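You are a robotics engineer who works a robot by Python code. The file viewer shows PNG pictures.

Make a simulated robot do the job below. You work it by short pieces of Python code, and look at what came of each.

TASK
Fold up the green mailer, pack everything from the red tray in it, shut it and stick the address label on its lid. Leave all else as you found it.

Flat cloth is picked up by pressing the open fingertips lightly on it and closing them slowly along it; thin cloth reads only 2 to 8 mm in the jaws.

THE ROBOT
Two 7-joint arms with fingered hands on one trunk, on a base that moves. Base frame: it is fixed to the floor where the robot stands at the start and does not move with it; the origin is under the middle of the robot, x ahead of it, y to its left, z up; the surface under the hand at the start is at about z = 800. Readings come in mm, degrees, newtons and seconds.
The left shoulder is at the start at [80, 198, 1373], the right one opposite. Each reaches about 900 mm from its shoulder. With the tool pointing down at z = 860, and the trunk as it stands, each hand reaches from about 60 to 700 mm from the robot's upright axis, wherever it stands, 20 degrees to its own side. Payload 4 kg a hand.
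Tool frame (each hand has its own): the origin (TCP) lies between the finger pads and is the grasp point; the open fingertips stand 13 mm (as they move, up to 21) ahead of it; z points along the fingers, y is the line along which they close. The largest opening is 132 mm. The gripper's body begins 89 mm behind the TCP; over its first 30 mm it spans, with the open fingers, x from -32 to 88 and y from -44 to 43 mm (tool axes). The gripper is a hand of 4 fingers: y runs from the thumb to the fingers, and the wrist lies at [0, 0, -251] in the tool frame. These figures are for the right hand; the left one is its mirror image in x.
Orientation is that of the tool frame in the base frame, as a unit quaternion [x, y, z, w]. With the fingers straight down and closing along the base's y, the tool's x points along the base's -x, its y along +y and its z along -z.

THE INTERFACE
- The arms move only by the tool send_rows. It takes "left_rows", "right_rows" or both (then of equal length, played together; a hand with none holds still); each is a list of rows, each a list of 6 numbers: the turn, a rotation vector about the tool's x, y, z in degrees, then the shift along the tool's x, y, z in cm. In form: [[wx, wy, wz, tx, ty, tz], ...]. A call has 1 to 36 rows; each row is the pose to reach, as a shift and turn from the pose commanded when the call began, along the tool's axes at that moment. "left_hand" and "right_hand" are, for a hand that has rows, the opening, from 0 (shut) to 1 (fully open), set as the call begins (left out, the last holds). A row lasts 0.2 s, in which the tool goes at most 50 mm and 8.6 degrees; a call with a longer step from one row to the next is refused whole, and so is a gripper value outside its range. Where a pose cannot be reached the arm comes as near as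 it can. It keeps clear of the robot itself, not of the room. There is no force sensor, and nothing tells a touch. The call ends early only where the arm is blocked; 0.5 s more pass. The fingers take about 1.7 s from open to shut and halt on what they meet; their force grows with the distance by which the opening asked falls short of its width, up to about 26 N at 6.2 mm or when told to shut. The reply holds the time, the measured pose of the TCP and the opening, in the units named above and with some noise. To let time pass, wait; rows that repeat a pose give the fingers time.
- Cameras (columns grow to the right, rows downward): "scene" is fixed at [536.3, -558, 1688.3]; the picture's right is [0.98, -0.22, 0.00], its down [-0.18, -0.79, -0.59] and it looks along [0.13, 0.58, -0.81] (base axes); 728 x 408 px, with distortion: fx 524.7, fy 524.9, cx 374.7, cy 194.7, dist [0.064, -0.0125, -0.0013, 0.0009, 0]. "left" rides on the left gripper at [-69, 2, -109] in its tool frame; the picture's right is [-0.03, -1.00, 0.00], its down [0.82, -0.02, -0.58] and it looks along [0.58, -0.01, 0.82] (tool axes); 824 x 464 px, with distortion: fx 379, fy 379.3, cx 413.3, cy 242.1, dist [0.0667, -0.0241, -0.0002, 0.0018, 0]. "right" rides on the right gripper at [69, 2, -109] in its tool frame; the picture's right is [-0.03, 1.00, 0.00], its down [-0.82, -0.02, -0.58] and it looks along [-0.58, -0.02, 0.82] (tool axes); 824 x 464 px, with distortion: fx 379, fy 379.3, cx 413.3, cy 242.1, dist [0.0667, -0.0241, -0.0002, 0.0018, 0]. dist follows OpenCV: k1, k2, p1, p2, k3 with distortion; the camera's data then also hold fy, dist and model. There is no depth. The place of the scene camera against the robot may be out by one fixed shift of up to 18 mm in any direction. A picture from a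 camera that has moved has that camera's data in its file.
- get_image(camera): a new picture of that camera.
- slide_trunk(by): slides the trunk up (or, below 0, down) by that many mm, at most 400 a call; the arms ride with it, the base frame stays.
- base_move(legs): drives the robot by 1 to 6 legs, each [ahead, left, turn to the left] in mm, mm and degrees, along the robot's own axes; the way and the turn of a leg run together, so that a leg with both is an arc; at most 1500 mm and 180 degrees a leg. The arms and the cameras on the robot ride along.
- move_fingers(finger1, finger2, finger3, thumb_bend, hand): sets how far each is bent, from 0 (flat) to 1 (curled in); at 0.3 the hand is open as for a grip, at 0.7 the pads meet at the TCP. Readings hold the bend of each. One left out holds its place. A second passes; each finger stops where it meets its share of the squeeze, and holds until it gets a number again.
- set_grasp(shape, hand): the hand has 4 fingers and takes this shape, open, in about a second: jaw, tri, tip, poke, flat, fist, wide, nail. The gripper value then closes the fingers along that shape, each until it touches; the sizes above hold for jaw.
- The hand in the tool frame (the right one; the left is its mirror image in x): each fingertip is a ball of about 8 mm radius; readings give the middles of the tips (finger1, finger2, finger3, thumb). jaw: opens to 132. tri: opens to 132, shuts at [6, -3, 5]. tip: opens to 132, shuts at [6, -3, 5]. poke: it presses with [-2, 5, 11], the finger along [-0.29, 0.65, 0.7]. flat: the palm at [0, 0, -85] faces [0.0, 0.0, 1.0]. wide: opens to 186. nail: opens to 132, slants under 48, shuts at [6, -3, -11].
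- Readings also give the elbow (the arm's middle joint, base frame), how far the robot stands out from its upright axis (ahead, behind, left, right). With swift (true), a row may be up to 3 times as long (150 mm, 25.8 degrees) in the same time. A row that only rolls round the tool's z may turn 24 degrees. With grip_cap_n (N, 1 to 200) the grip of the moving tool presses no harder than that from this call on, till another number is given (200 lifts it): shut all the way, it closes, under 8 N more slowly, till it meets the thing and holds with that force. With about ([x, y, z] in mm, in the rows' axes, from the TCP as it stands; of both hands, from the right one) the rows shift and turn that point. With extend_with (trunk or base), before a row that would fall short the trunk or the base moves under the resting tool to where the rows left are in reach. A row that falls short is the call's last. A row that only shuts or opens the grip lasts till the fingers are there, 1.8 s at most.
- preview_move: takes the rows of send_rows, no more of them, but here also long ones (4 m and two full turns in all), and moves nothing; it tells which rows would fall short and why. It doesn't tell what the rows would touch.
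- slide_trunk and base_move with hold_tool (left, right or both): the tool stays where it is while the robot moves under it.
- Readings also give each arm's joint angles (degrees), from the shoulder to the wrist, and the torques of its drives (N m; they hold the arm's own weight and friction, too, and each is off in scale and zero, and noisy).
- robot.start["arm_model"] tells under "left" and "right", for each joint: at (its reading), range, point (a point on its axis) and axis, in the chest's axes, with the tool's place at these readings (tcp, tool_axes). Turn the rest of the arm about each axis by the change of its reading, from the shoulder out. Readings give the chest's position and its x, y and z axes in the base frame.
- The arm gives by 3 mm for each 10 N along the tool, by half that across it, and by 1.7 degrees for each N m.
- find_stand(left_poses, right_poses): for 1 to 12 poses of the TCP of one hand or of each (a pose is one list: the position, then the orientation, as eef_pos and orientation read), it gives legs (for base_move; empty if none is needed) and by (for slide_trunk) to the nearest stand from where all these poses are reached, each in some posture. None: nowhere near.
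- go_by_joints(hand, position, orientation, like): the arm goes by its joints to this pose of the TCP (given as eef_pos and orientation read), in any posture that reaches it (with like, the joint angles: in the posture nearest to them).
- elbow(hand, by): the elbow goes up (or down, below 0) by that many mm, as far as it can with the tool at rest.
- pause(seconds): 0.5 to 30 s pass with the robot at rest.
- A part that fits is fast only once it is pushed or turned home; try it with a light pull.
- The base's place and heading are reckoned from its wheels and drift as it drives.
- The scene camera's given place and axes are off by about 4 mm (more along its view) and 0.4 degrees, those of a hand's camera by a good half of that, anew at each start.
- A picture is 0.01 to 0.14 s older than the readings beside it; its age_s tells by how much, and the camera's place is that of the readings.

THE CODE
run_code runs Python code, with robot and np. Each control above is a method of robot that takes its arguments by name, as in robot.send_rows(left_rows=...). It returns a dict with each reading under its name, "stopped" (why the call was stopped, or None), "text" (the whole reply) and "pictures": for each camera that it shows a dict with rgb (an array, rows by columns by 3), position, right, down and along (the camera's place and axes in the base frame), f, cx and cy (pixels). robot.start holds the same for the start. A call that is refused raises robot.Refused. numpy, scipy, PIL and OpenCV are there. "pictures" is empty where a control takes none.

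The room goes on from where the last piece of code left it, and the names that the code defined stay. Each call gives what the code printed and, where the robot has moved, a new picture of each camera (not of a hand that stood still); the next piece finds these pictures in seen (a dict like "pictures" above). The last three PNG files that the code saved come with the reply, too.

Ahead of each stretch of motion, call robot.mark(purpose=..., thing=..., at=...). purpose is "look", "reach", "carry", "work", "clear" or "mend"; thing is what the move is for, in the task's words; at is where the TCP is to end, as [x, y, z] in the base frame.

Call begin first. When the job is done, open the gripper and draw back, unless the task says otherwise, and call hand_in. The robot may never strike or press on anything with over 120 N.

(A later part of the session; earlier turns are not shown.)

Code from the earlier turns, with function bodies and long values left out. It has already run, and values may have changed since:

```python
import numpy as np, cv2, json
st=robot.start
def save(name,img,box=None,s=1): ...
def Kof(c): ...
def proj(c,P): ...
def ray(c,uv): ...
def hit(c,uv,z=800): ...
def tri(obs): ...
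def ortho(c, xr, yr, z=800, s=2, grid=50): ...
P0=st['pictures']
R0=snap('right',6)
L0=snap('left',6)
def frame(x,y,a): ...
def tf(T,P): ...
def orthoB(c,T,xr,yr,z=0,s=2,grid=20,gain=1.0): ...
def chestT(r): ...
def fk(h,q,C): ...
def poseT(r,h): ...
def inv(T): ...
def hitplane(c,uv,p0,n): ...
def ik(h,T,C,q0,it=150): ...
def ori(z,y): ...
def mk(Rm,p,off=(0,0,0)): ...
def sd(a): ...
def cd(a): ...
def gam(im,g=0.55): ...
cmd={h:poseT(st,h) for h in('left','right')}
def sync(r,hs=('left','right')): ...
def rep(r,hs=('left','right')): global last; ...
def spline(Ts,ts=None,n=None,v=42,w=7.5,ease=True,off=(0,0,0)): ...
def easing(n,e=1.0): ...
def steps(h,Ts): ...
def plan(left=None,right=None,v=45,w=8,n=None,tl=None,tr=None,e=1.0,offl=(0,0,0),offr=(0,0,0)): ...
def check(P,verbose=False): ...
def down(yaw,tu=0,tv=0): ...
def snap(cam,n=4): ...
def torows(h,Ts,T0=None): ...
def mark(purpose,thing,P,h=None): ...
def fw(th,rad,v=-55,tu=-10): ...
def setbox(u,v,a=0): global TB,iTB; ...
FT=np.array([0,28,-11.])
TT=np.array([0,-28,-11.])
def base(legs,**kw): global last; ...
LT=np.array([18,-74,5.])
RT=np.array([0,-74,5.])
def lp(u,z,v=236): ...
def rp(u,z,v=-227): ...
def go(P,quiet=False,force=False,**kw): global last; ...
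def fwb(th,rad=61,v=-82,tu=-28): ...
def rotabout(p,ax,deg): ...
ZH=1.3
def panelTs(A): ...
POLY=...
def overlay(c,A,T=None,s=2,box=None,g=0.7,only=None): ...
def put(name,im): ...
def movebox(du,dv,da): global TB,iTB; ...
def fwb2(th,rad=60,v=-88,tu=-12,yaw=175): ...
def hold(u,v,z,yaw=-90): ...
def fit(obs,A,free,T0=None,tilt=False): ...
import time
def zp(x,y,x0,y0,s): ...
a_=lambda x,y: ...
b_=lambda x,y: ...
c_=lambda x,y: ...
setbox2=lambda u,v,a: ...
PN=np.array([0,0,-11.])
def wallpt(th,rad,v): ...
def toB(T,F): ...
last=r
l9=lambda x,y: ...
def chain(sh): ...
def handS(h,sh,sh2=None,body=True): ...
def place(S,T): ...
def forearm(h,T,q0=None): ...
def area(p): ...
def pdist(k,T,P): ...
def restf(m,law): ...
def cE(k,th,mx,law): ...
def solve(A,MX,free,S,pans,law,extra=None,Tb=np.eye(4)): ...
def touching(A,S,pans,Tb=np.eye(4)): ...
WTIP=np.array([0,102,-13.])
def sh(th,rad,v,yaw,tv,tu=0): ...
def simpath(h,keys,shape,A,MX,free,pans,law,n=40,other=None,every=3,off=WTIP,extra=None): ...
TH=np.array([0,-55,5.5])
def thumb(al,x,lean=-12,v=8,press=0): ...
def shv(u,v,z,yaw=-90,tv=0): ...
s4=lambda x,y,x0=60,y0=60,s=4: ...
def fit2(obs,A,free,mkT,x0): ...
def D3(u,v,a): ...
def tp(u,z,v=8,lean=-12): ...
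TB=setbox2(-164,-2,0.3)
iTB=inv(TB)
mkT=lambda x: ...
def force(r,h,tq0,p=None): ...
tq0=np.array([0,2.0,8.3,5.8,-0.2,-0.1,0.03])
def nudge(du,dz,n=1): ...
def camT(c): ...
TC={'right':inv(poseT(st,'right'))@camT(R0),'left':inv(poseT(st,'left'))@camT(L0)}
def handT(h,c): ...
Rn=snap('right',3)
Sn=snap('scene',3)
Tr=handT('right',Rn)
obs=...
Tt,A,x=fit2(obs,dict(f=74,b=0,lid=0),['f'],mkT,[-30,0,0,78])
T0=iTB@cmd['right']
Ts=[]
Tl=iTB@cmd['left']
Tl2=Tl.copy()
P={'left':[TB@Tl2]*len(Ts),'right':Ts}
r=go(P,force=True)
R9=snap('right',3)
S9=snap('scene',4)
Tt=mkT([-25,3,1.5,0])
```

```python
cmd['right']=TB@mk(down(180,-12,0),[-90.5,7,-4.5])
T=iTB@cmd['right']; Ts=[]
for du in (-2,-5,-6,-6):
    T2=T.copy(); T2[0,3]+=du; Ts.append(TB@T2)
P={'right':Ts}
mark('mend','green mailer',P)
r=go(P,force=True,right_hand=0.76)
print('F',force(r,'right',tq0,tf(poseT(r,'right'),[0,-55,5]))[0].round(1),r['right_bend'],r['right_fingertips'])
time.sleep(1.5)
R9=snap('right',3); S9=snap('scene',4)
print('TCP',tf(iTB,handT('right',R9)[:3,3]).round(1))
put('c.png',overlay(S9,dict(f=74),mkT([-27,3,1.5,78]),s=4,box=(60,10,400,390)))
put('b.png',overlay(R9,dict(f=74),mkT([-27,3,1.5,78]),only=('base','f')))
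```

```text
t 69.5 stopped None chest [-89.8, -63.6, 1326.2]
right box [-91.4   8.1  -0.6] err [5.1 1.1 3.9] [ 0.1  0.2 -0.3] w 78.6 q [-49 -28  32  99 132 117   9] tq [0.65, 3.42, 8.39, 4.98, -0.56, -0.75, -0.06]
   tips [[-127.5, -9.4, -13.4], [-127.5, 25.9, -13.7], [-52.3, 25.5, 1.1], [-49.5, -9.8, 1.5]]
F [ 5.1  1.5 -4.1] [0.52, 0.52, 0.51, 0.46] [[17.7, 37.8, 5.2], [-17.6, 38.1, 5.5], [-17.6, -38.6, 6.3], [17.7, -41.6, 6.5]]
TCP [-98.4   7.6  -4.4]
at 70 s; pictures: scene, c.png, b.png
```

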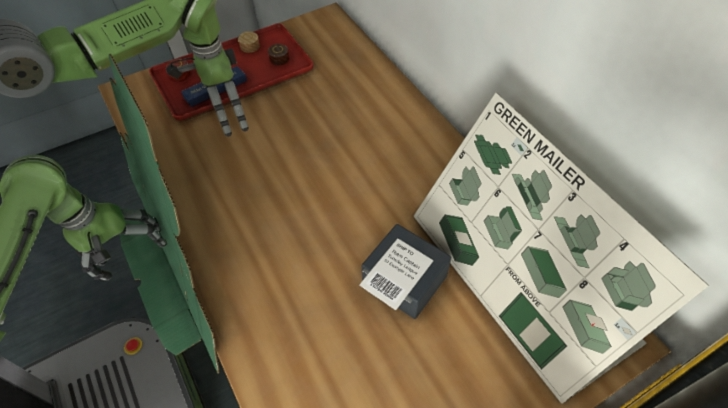

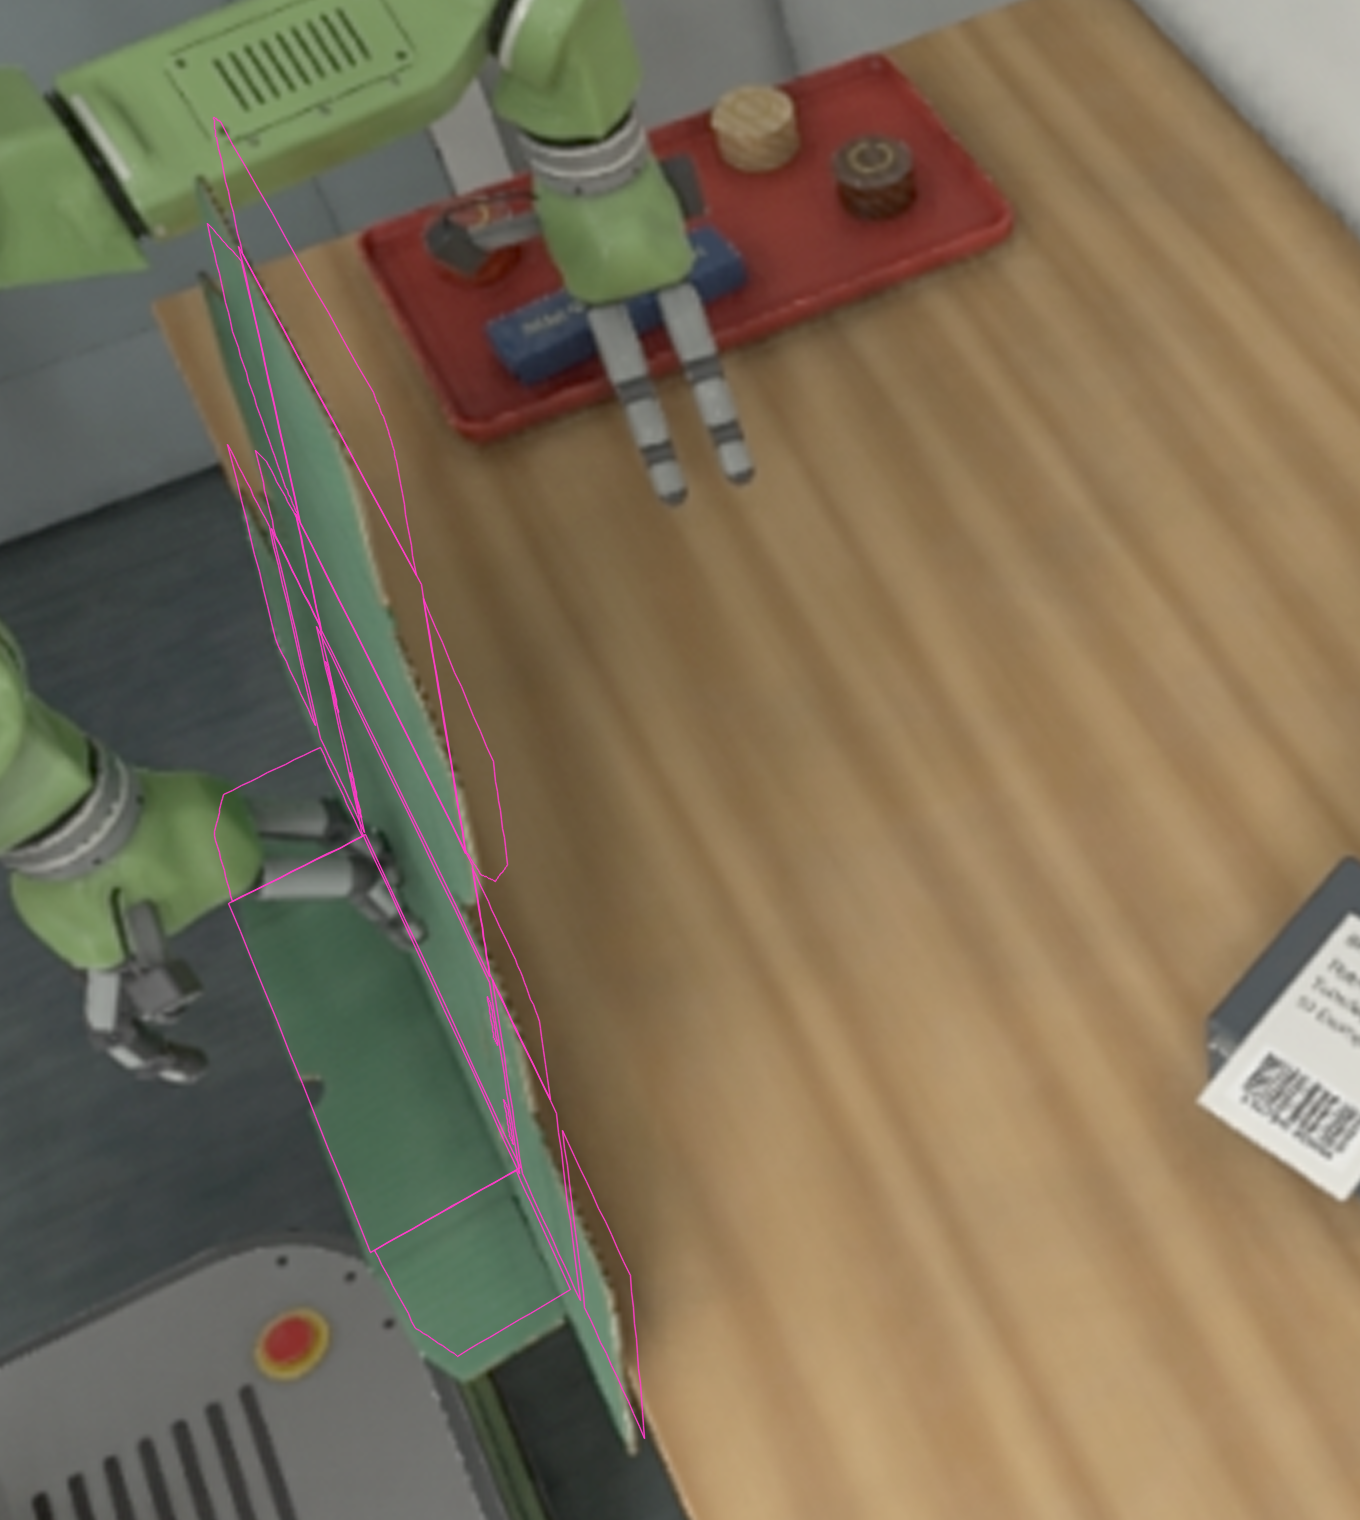

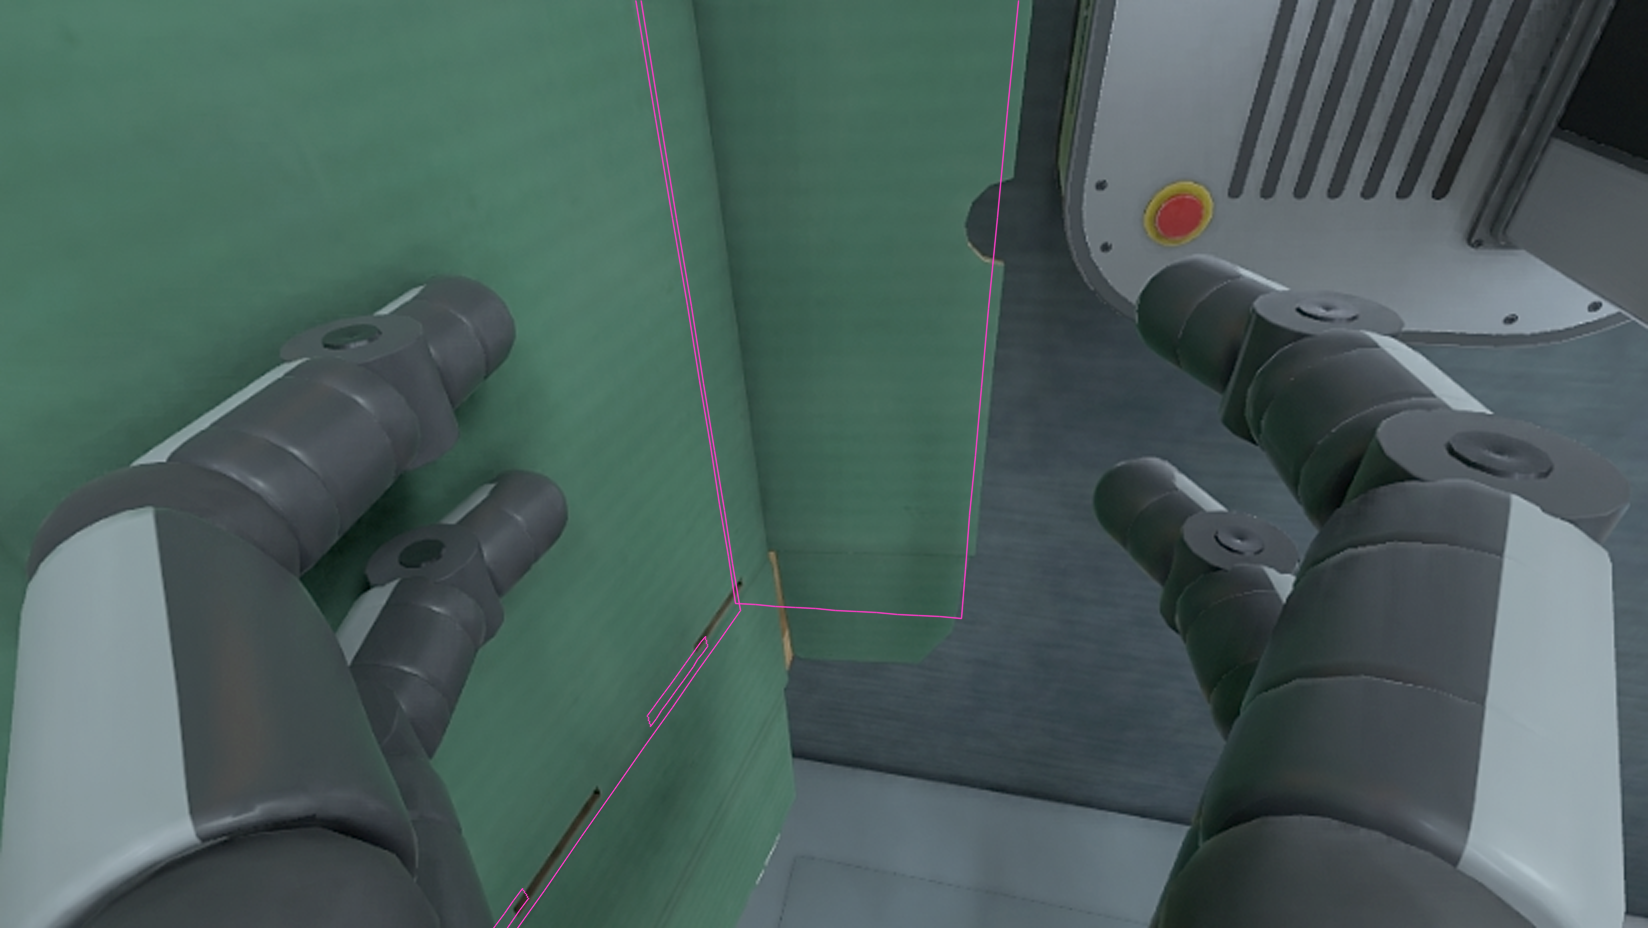

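```python
robot.mark(purpose='mend',thing='green mailer',at=[float(round(x)) for x in cmd['right'][:3,3]])
r=robot.move_fingers(finger1=0.95,finger2=0.95,hand='right'); rep(r,('right',))
print('F',force(r,'right',tq0,tf(poseT(r,'right'),[0,-55,5]))[0].round(1),r['right_bend'],r['right_fingertips'])
time.sleep(1.0)
R9=snap('right',3); S9=snap('scene',4)
print('TCP',tf(iTB,handT('right',R9)[:3,3]).round(1))
put('c.png',overlay(S9,dict(f=74),mkT([-42,3,0,80]),s=4,box=(60,10,400,390)))
put('b.png',overlay(R9,dict(f=74),mkT([-42,3,0,80]),only=('base','f')))
```

```text
t 71.4 stopped None chest [-95.2, -65.6, 1324.9]
right box [-100.5    8.2   -3.5] err [-4.   1.2  1. ] [ 0.1  0.8 -0.4] w 49.8 q [-49 -28  31  99 132 117   9] tq [3.47, 8.44, 12.47, 7.67, -3.11, -3.49, -0.06]
   tips [[-108.1, -9.9, -1.6], [-107.9, 26.0, -1.7], [-43.0, 25.1, 3.2], [-43.5, -10.2, 2.0]]
F [17.5  0.9 -1.2] [0.72, 0.72, 0.4, 0.42] [[18.2, 6.9, -3.3], [-17.7, 7.0, -3.2], [-17.3, -57.6, 4.6], [18.0, -57.1, 5.7]]
TCP [-98.9   7.4  -4.4]
at 71 s; pictures: scene, right, c.png, b.png
```

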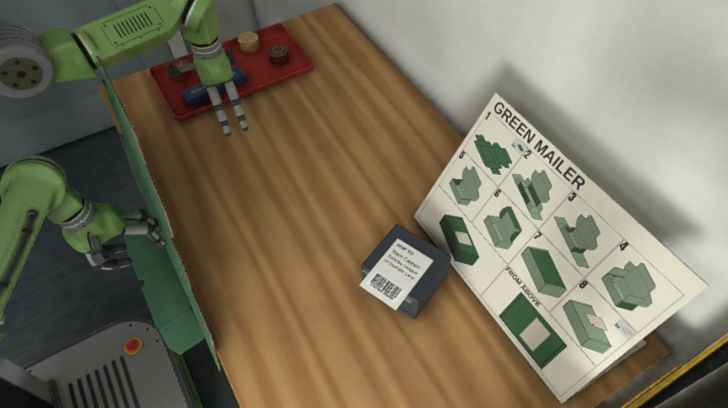

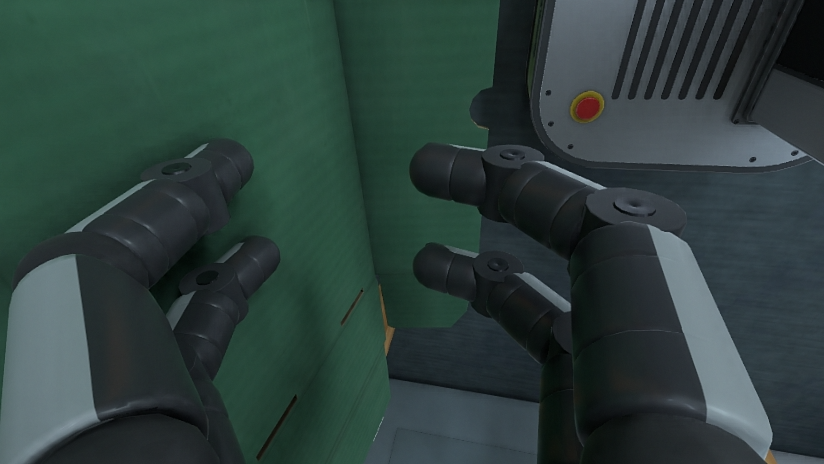

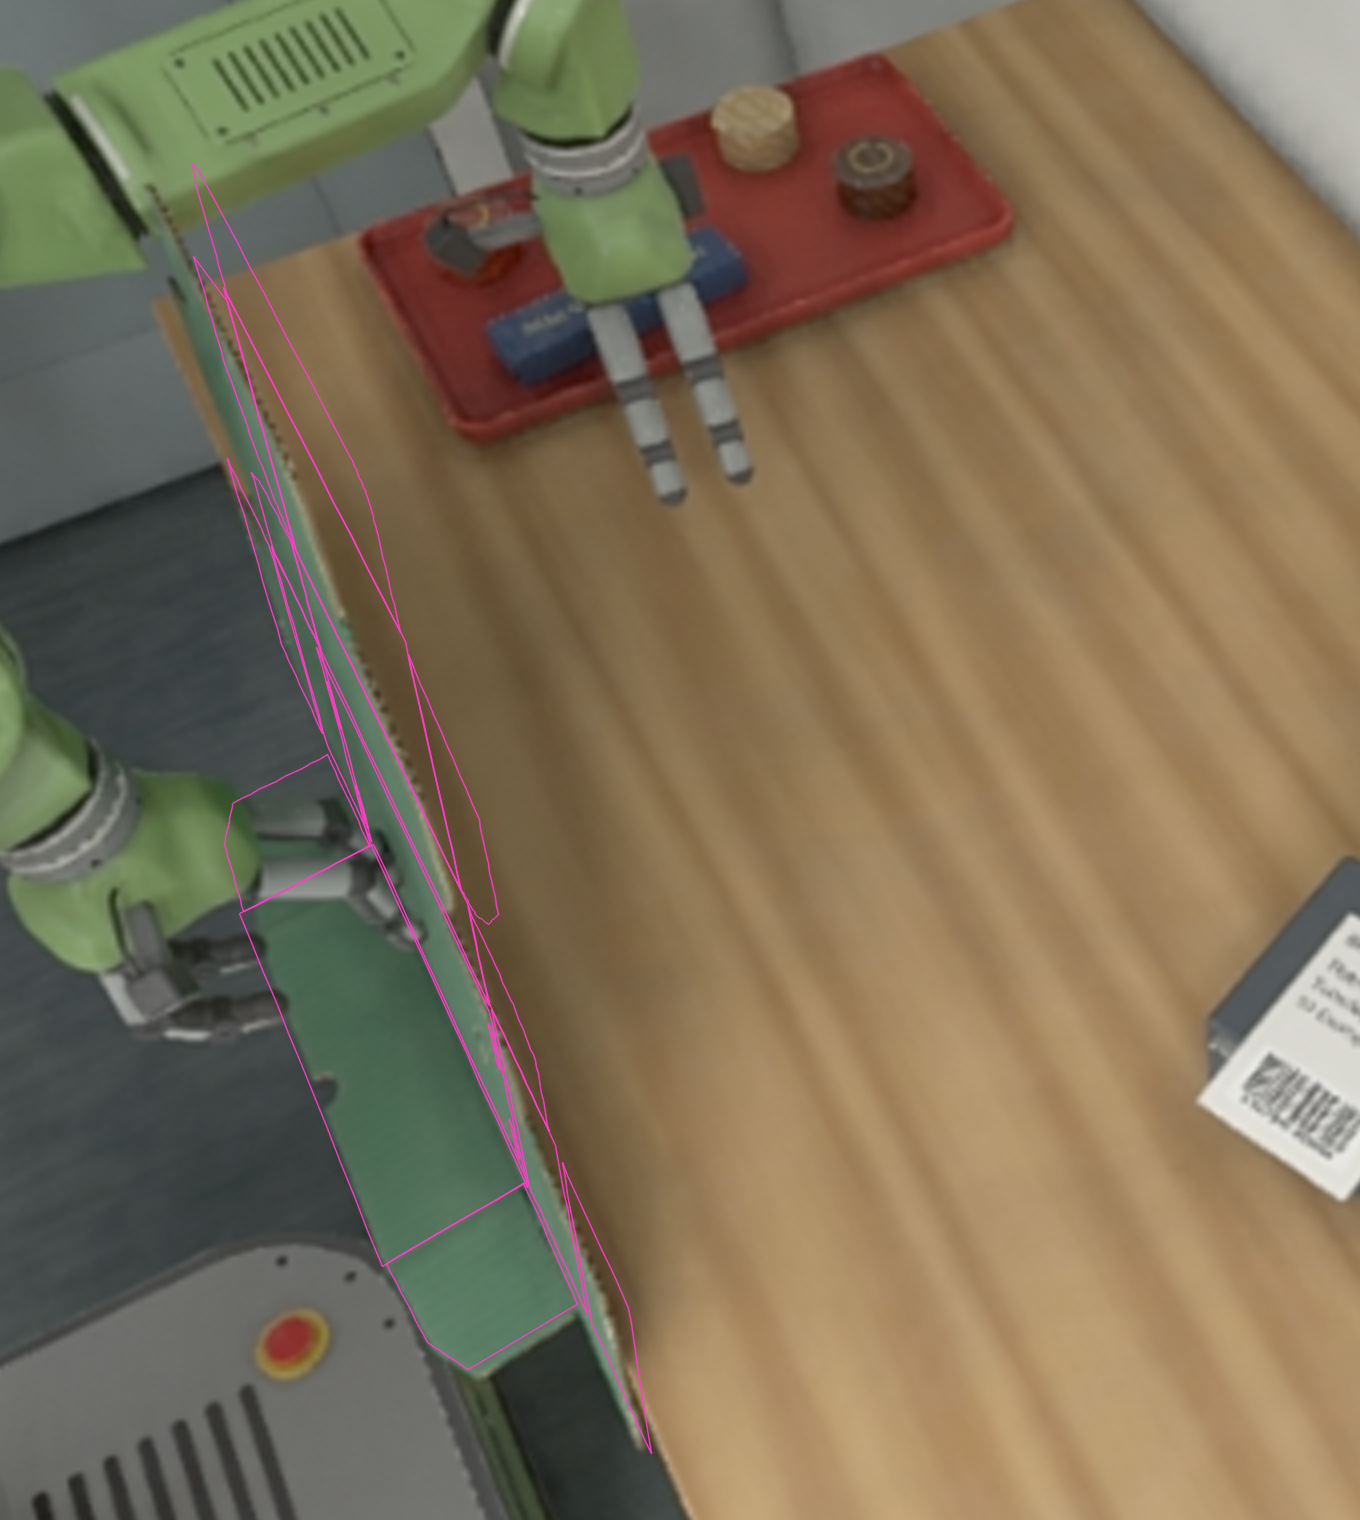

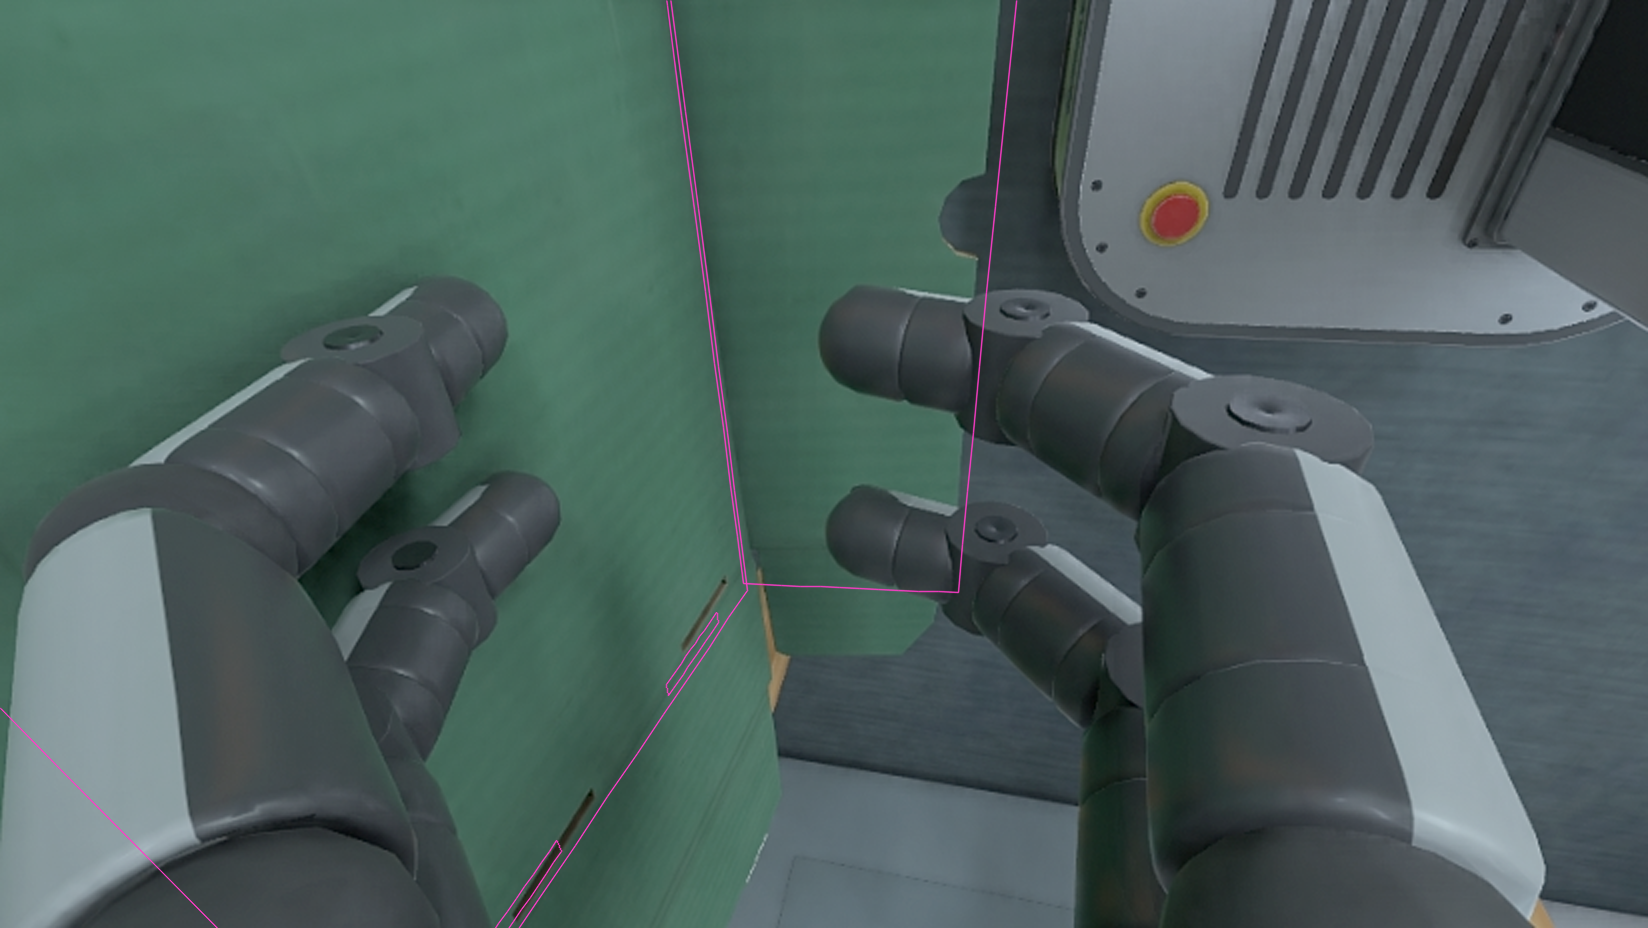

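```python
r=robot.move_fingers(finger1=0.0,finger2=0.0,hand='right'); rep(r,('right',))
print('F',force(r,'right',tq0,tf(poseT(r,'right'),[0,-55,5]))[0].round(1),r['right_bend'],r['right_fingertips'])
time.sleep(1.0)
R9=snap('right',3); S9=snap('scene',4)
print('TCP',tf(iTB,handT('right',R9)[:3,3]).round(1))
put('c.png',overlay(S9,dict(f=74),mkT([-42,3,2,82]),s=4,box=(60,10,400,390)))
put('b.png',overlay(R9,dict(f=74),mkT([-42,3,2,82]),only=('base','f')))
```

```text
t 72.7 stopped None chest [-95.2, -65.6, 1324.9]
right box [-100.5    8.2   -3.5] err [-4.   1.2  1. ] [ 0.1  0.8 -0.4] w 95.0 q [-49 -28  31  99 132 117   9] tq [3.45, 8.42, 12.41, 7.67, -3.08, -3.43, -0.05]
   tips [[-151.6, -9.1, -18.7], [-151.5, 26.9, -18.6], [-43.0, 25.1, 3.2], [-43.5, -10.2, 2.0]]
F [17.2  0.8 -1.1] [0.43, 0.43, 0.4, 0.42] [[17.7, 52.9, 5.0], [-18.3, 53.1, 4.9], [-17.3, -57.6, 4.6], [18.0, -57.1, 5.7]]
TCP [-98.9   7.4  -4.4]
at 73 s; pictures: scene, right, c.png, b.png
```

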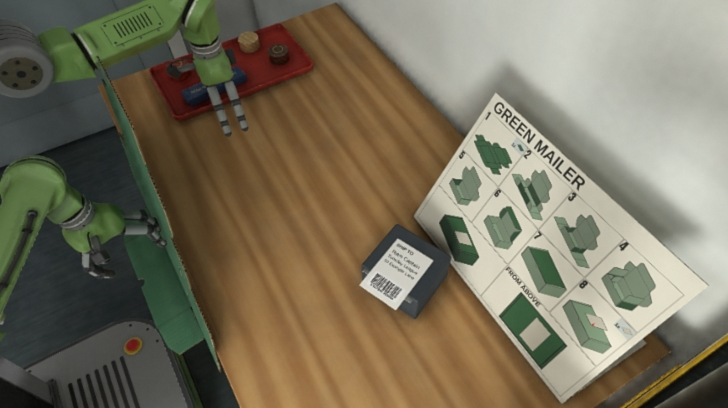

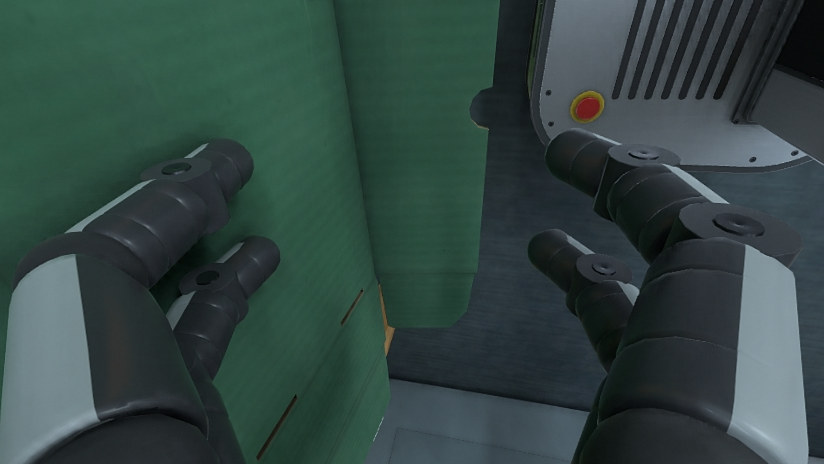

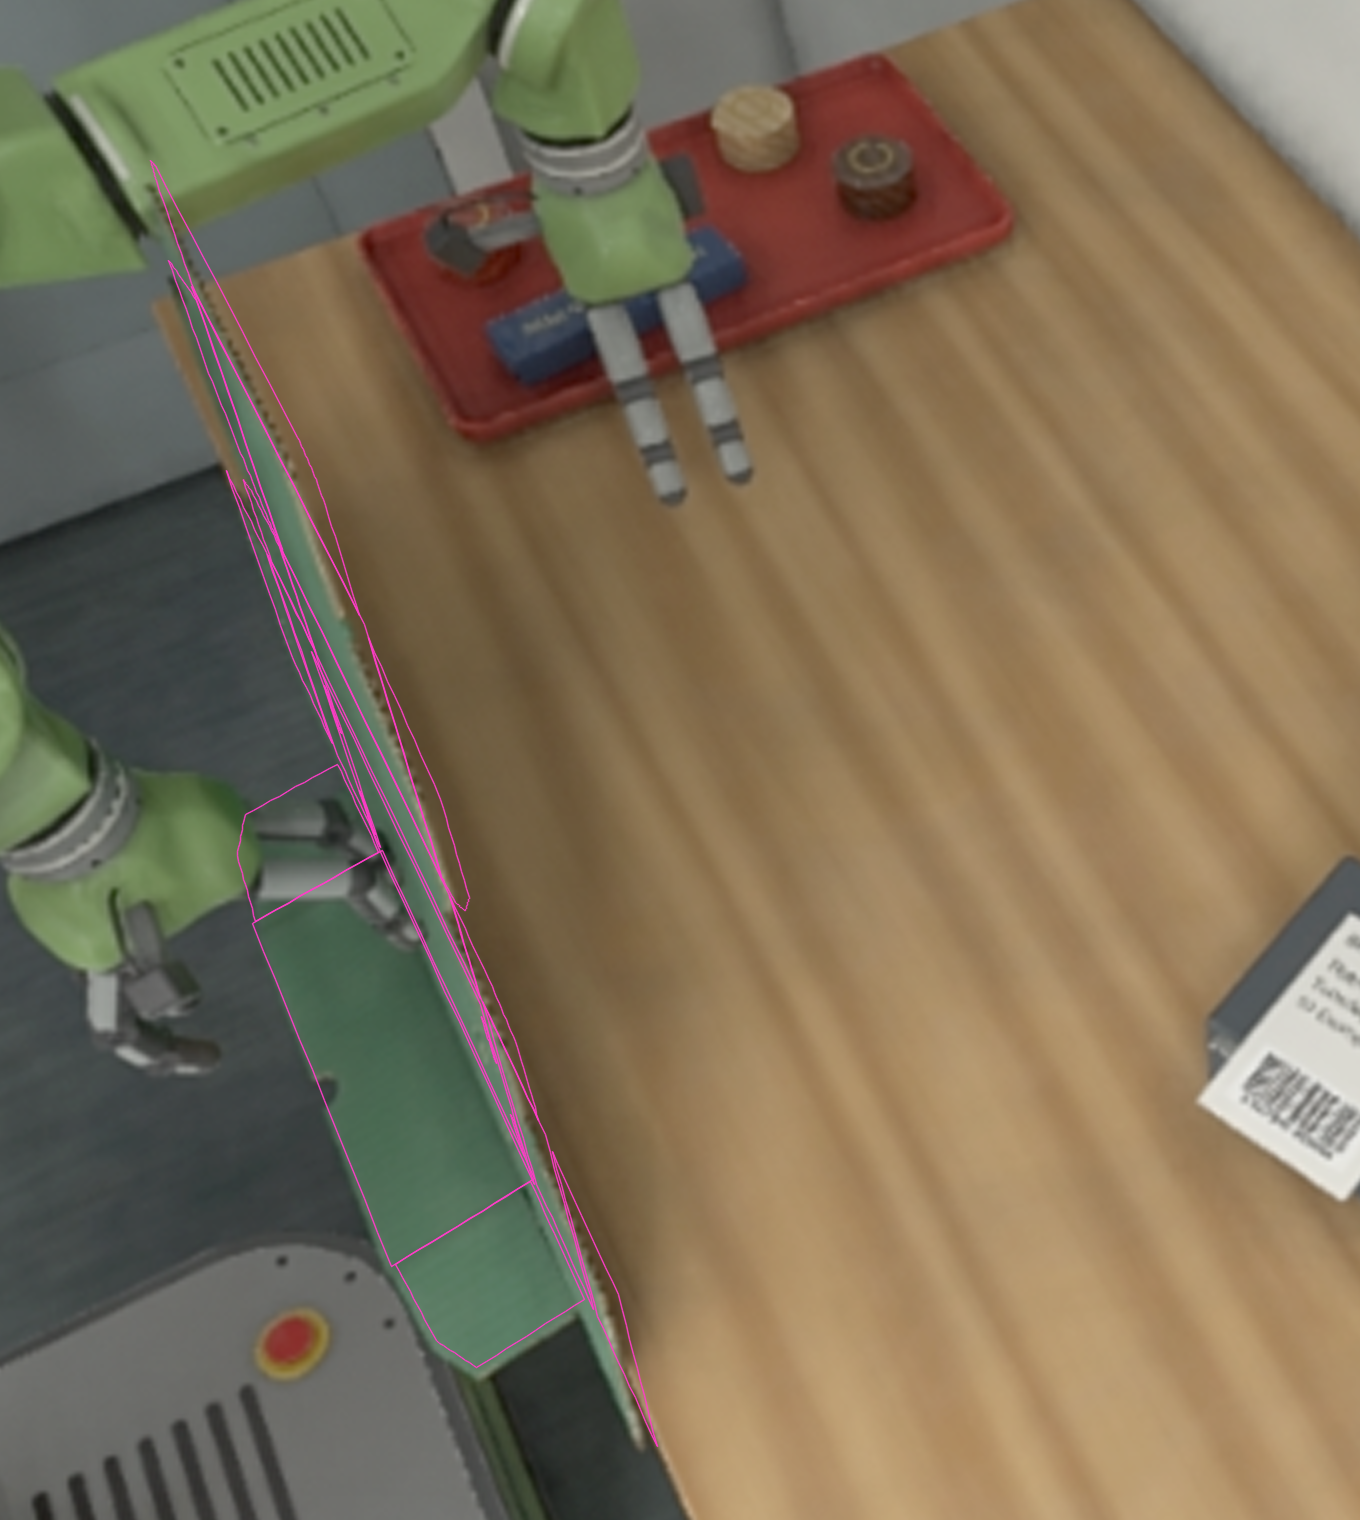

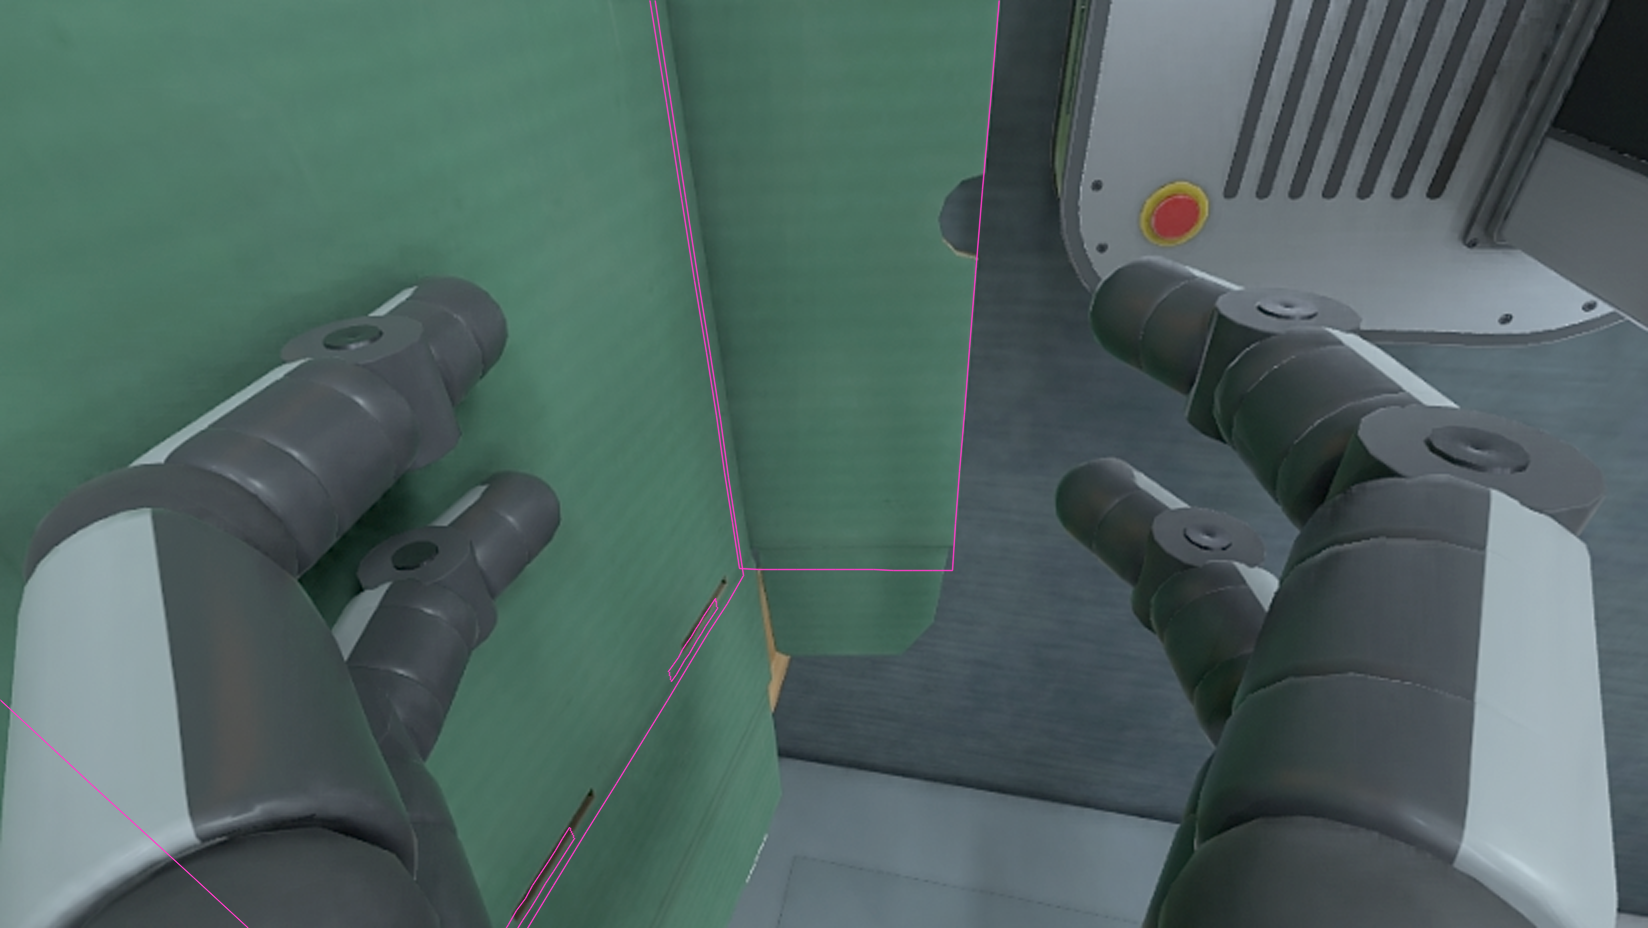

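```python
for _ in range(2):
    r=robot.move_fingers(finger1=0.0,finger2=0.0,hand='right'); last=r
    print('F',force(r,'right',tq0,tf(poseT(r,'right'),[0,-55,5]))[0].round(1),r['right_bend'],r['right_fingertips'])
    if max(r['right_bend'][:2])<0.06: break
R9=snap('right',3); S9=snap('scene',4)
obs=[(R9,'base',(-25,114.2),(341,324)),(R9,'base',(-56.5,114.2),(362,290)),(R9,'base',(25,114.2),(295,396)),(R9,'f',(-152,-10),(493,87)),(R9,'f',(-152,10),(489,128)),(R9,'f',(-77,117.5),(378,273)),(S9,'ir',(-71.5,-277),s4(641,1448,60,10))]
Tt,A,x=fit2(obs,dict(f=74,b=0,lid=0),['f'],mkT,[-42,0,0,82])
xs=x.copy()
Sh=handS('right','wide',[(35,-95),(64,-49),(64,-14),(57,5.5)])
for al,lean,tip in ((70,-12,(-46,1)),(60,-11,(-48,1)),(50,-9,(-50,2)),(40,-7,(-51,3.5)),(30,-5,(-52,5.5)),(20,-3,(-52,8)),(10,-2,(-52,10)),(0,-2,(-52,12))):
    T=mk(down(180,lean,0),[tip[0],8,tip[1]],(0,-57,5.5)); S=place(Sh,T); Tb=iTB@mkT([xs[0]-4,xs[1],xs[2],al]); PT=panelTs(A)
    d=pdist('f',Tb@PT['f'],S[:,:3])-S[:,3]; i=d.argmin(); d2=pdist('base',Tb,S[:,:3])-S[:,3]
    print(al,'wall clearance',d[i].round(1),Sh[i].round(),'in wall frame',tf(inv(Tb@PT['f']),S[i,:3]).round(),'base',d2.min().round(1))
```

```text
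F [16.3  1.  -2.8] [0.16, 0.15, 0.4, 0.35] [[17.8, 89.1, -5.0], [-18.4, 89.6, -5.1], [-17.3, -57.6, 4.6], [18.1, -57.6, 5.7]]
F [16.4  1.  -3.3] [0.06, 0.04, 0.4, 0.34] [[18.5, 99.1, -10.5], [-17.7, 101.0, -11.0], [-17.3, -57.6, 4.6], [18.1, -57.6, 5.7]]
pose [-46.7   2.8   3.6  82. ] {'f': 75.5} res [ 0.8  0.5  1.4 -0.4  0.8  1.4  0.9  0.2  1.3 -0.5 -2.  -0.1  4.1 -0.4]
70 wall clearance 81.7 [ 18. -57.   6.   8.] in wall frame [-65. -14.  92.] base 2.0
60 wall clearance 64.1 [ 18. 102. -13.   8.] in wall frame [-217.   -8.   35.] base 2.9
50 wall clearance 49.4 [-18. 102. -13.   8.] in wall frame [-209.   29.   14.] base 3.7
40 wall clearance 36.7 [-18.  96. -20.   9.] in wall frame [-199.   30.    2.] base 3.7
30 wall clearance 26.3 [-18.  86. -32.  10.] in wall frame [-189.   30.   -2.] base 3.7
20 wall clearance 17.6 [-18.  77. -43.  10.] in wall frame [-180.   30.   -6.] base 3.4
10 wall clearance 10.7 [-18.  68. -54.  11.] in wall frame [-171.   30.  -11.] base 2.5
0 wall clearance 7.9 [-18.  55. -70.  11.] in wall frame [-166.   30.  -14.] base 1.4
at 75 s; pictures: scene, right
```

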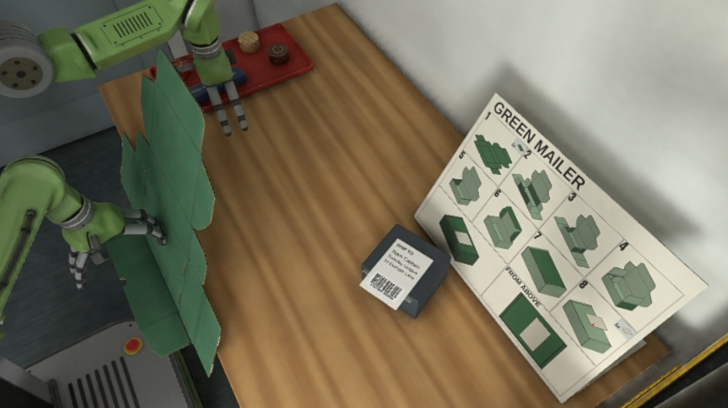

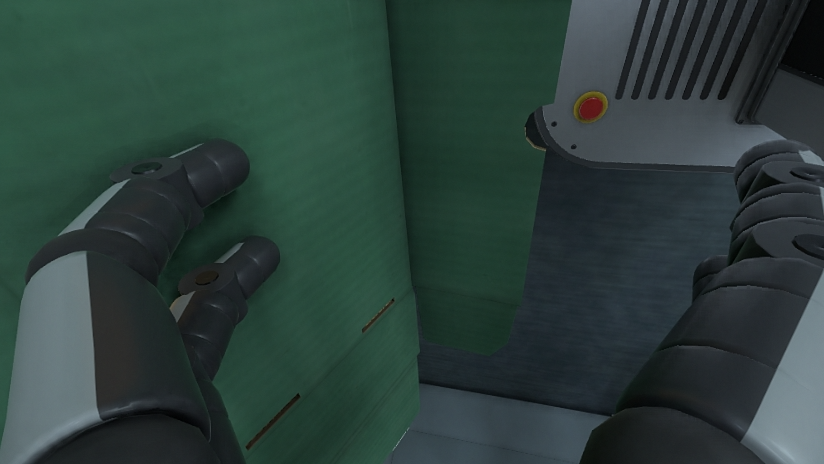

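```python
S10=snap('scene',6); R10=snap('right',4); L10=snap('left',4)
import inspect
```

```text
at 75 s; pictures: none, as the robot has not moved
```

```python
print(A if 'A' in globals() else None)
A0={'f':74,'efl':-12,'efr':-12}
T=mkT([-46,3,3,62])
put('a.png',overlay(S10,A0,T,s=2))
put('b.png',overlay(R10,A0,T,s=2))
put('c.png',overlay(L10,A0,T,s=2))
rep(last)
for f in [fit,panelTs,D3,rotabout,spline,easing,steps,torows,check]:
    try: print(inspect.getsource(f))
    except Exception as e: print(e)
print(POLY, ZH, FT,TT,PN,TH,WTIP,LT,RT)
```

```text
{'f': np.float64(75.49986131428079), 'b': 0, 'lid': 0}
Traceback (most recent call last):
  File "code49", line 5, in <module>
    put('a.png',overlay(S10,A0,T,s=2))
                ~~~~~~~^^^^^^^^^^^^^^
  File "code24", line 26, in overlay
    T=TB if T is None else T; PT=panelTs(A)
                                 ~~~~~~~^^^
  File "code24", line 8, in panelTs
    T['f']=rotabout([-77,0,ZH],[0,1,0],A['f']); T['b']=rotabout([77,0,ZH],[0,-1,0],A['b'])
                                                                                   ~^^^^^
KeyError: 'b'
at 75 s; pictures: none, as the robot has not moved
```

```python
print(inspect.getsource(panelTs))
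A0={'f':74,'b':0,'lid':0,'efl':-12,'efr':-12}
T=mkT([-46,3,3,62])
put('a.png',overlay(S10,A0,T,s=2))
put('b.png',overlay(R10,A0,T,s=2))
put('c.png',overlay(L10,A0,T,s=2))
rep(last)
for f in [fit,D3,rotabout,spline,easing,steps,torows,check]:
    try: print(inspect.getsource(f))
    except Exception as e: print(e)
print(POLY, ZH, FT,TT,PN,TH,WTIP,LT,RT)
```

```text
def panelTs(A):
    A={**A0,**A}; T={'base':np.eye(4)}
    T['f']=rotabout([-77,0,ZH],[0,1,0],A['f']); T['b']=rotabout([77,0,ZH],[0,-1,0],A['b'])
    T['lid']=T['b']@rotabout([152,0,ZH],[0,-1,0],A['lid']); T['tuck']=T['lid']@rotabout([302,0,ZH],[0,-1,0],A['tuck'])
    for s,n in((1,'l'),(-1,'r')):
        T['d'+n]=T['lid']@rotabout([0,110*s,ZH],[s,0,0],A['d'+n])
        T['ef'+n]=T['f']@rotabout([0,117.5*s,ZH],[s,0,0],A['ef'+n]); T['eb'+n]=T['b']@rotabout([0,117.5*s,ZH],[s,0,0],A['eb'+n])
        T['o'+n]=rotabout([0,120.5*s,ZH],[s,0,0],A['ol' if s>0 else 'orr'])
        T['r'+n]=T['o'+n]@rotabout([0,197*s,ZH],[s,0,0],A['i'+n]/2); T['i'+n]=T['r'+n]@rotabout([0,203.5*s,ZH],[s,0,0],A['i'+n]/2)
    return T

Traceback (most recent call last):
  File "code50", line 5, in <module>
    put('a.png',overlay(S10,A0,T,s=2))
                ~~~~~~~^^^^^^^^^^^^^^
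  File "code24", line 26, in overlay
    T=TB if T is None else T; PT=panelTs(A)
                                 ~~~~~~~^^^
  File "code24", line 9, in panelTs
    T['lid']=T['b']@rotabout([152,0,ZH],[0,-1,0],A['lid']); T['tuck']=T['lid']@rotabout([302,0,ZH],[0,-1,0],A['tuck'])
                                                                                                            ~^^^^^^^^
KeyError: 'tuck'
at 75 s; pictures: none, as the robot has not moved
```

```python
A0={k:0 for k in 'f b lid tuck dl dr efl efr ebl ebr ol orr il ir'.split()}
A={'f':74,'efl':-12,'efr':-12}
T=mkT([-46,3,3,62])
put('a.png',overlay(S10,A,T,s=2))
put('b.png',overlay(R10,A,T,s=2))
put('c.png',overlay(L10,A,T,s=2))
rep(last)
print(POLY, ZH, FT,TT,PN,TH,WTIP,LT,RT)
```

```text
t 74.9 stopped None chest [-95.5, -65.8, 1325.0]
left box [200.9 247.5  38.1] err [ 2.7  0.5 -0.9] [ 0.1 -0.1  0.4] w 184.8 q [  6  21  38  33 143 112  40] tq [-0.81, 17.63, 13.86, 7.05, 0.07, -0.09, 0.32]
   tips [[169.6, 148.5, 50.5], [205.0, 144.2, 51.2], [232.3, 346.6, 49.5], [195.3, 349.2, 51.8]]
right box [-100.3    7.5   -1.9] err [-3.8  0.5  2.6] [ 0.   0.3 -0.6] w 142.2 q [-50 -28  31  99 132 117  10] tq [3.02, 7.01, 11.19, 6.79, -2.76, -3.17, -0.08]
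   tips [[-199.7, -10.0, -11.7], [-201.3, 26.3, -11.6], [-42.8, 24.2, 5.3], [-43.0, -11.2, 4.2]]
{'base': [(-77, -120.5), (77, -120.5), (77, 120.5), (-77, 120.5)], 'f': [(-77, -117.5), (-77, 117.5), (-152, 117.5), (-152, -117.5)], 'b': [(77, -117.5), (77, 117.5), (152, 117.5), (152, -117.5)], 'lid': [(152, -110), (152, 110), (302, 110), (302, -110)], 'tuck': [(302, -105), (302, 105), (355, 105), (367, 100), (372, 88), (372, -88), (367, -100), (355, -105)], 'dl': [(154, 110), (160, 130), (180, 152), (215, 175), (272, 175), (295, 110)], 'efl': [(-79, 117.5), (-79, 190), (-134, 190), (-146, 166), (-150, 117.5)], 'ebl': [(79, 117.5), (79, 190), (134, 190), (146, 166), (150, 117.5)], 'ol': [(-78, 120.5), (78, 120.5), (78, 197), (-78, 197)], 'il': [(-74, 203.5), (74, 203.5), (71.5, 277), (-71.5, 277)], 'dr': [(154, -110), (160, -130), (180, -152), (215, -175), (272, -175), (295, -110)], 'efr': [(-79, -117.5), (-79, -190), (-134, -190), (-146, -166), (-150, -117.5)], 'ebr': [(79, -117.5), (79, -190), (134, -190), (146, -166), (150, -117.5)], 'or': [(-78, -120.5), (78, -120.5), (78, -197), (-78, -197)], 'ir': [(-74, -203.5), (74, -203.5), (71.5, -277), (-71.5, -277)]} 1.3 [  0.  28. -11.] [  0. -28. -11.] [  0.   0. -11.] [  0.  -55.    5.5] [  0. 102. -13.] [ 18. -74.   5.] [  0. -74.   5.]
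at 75 s; pictures: a.png, b.png, c.png
```

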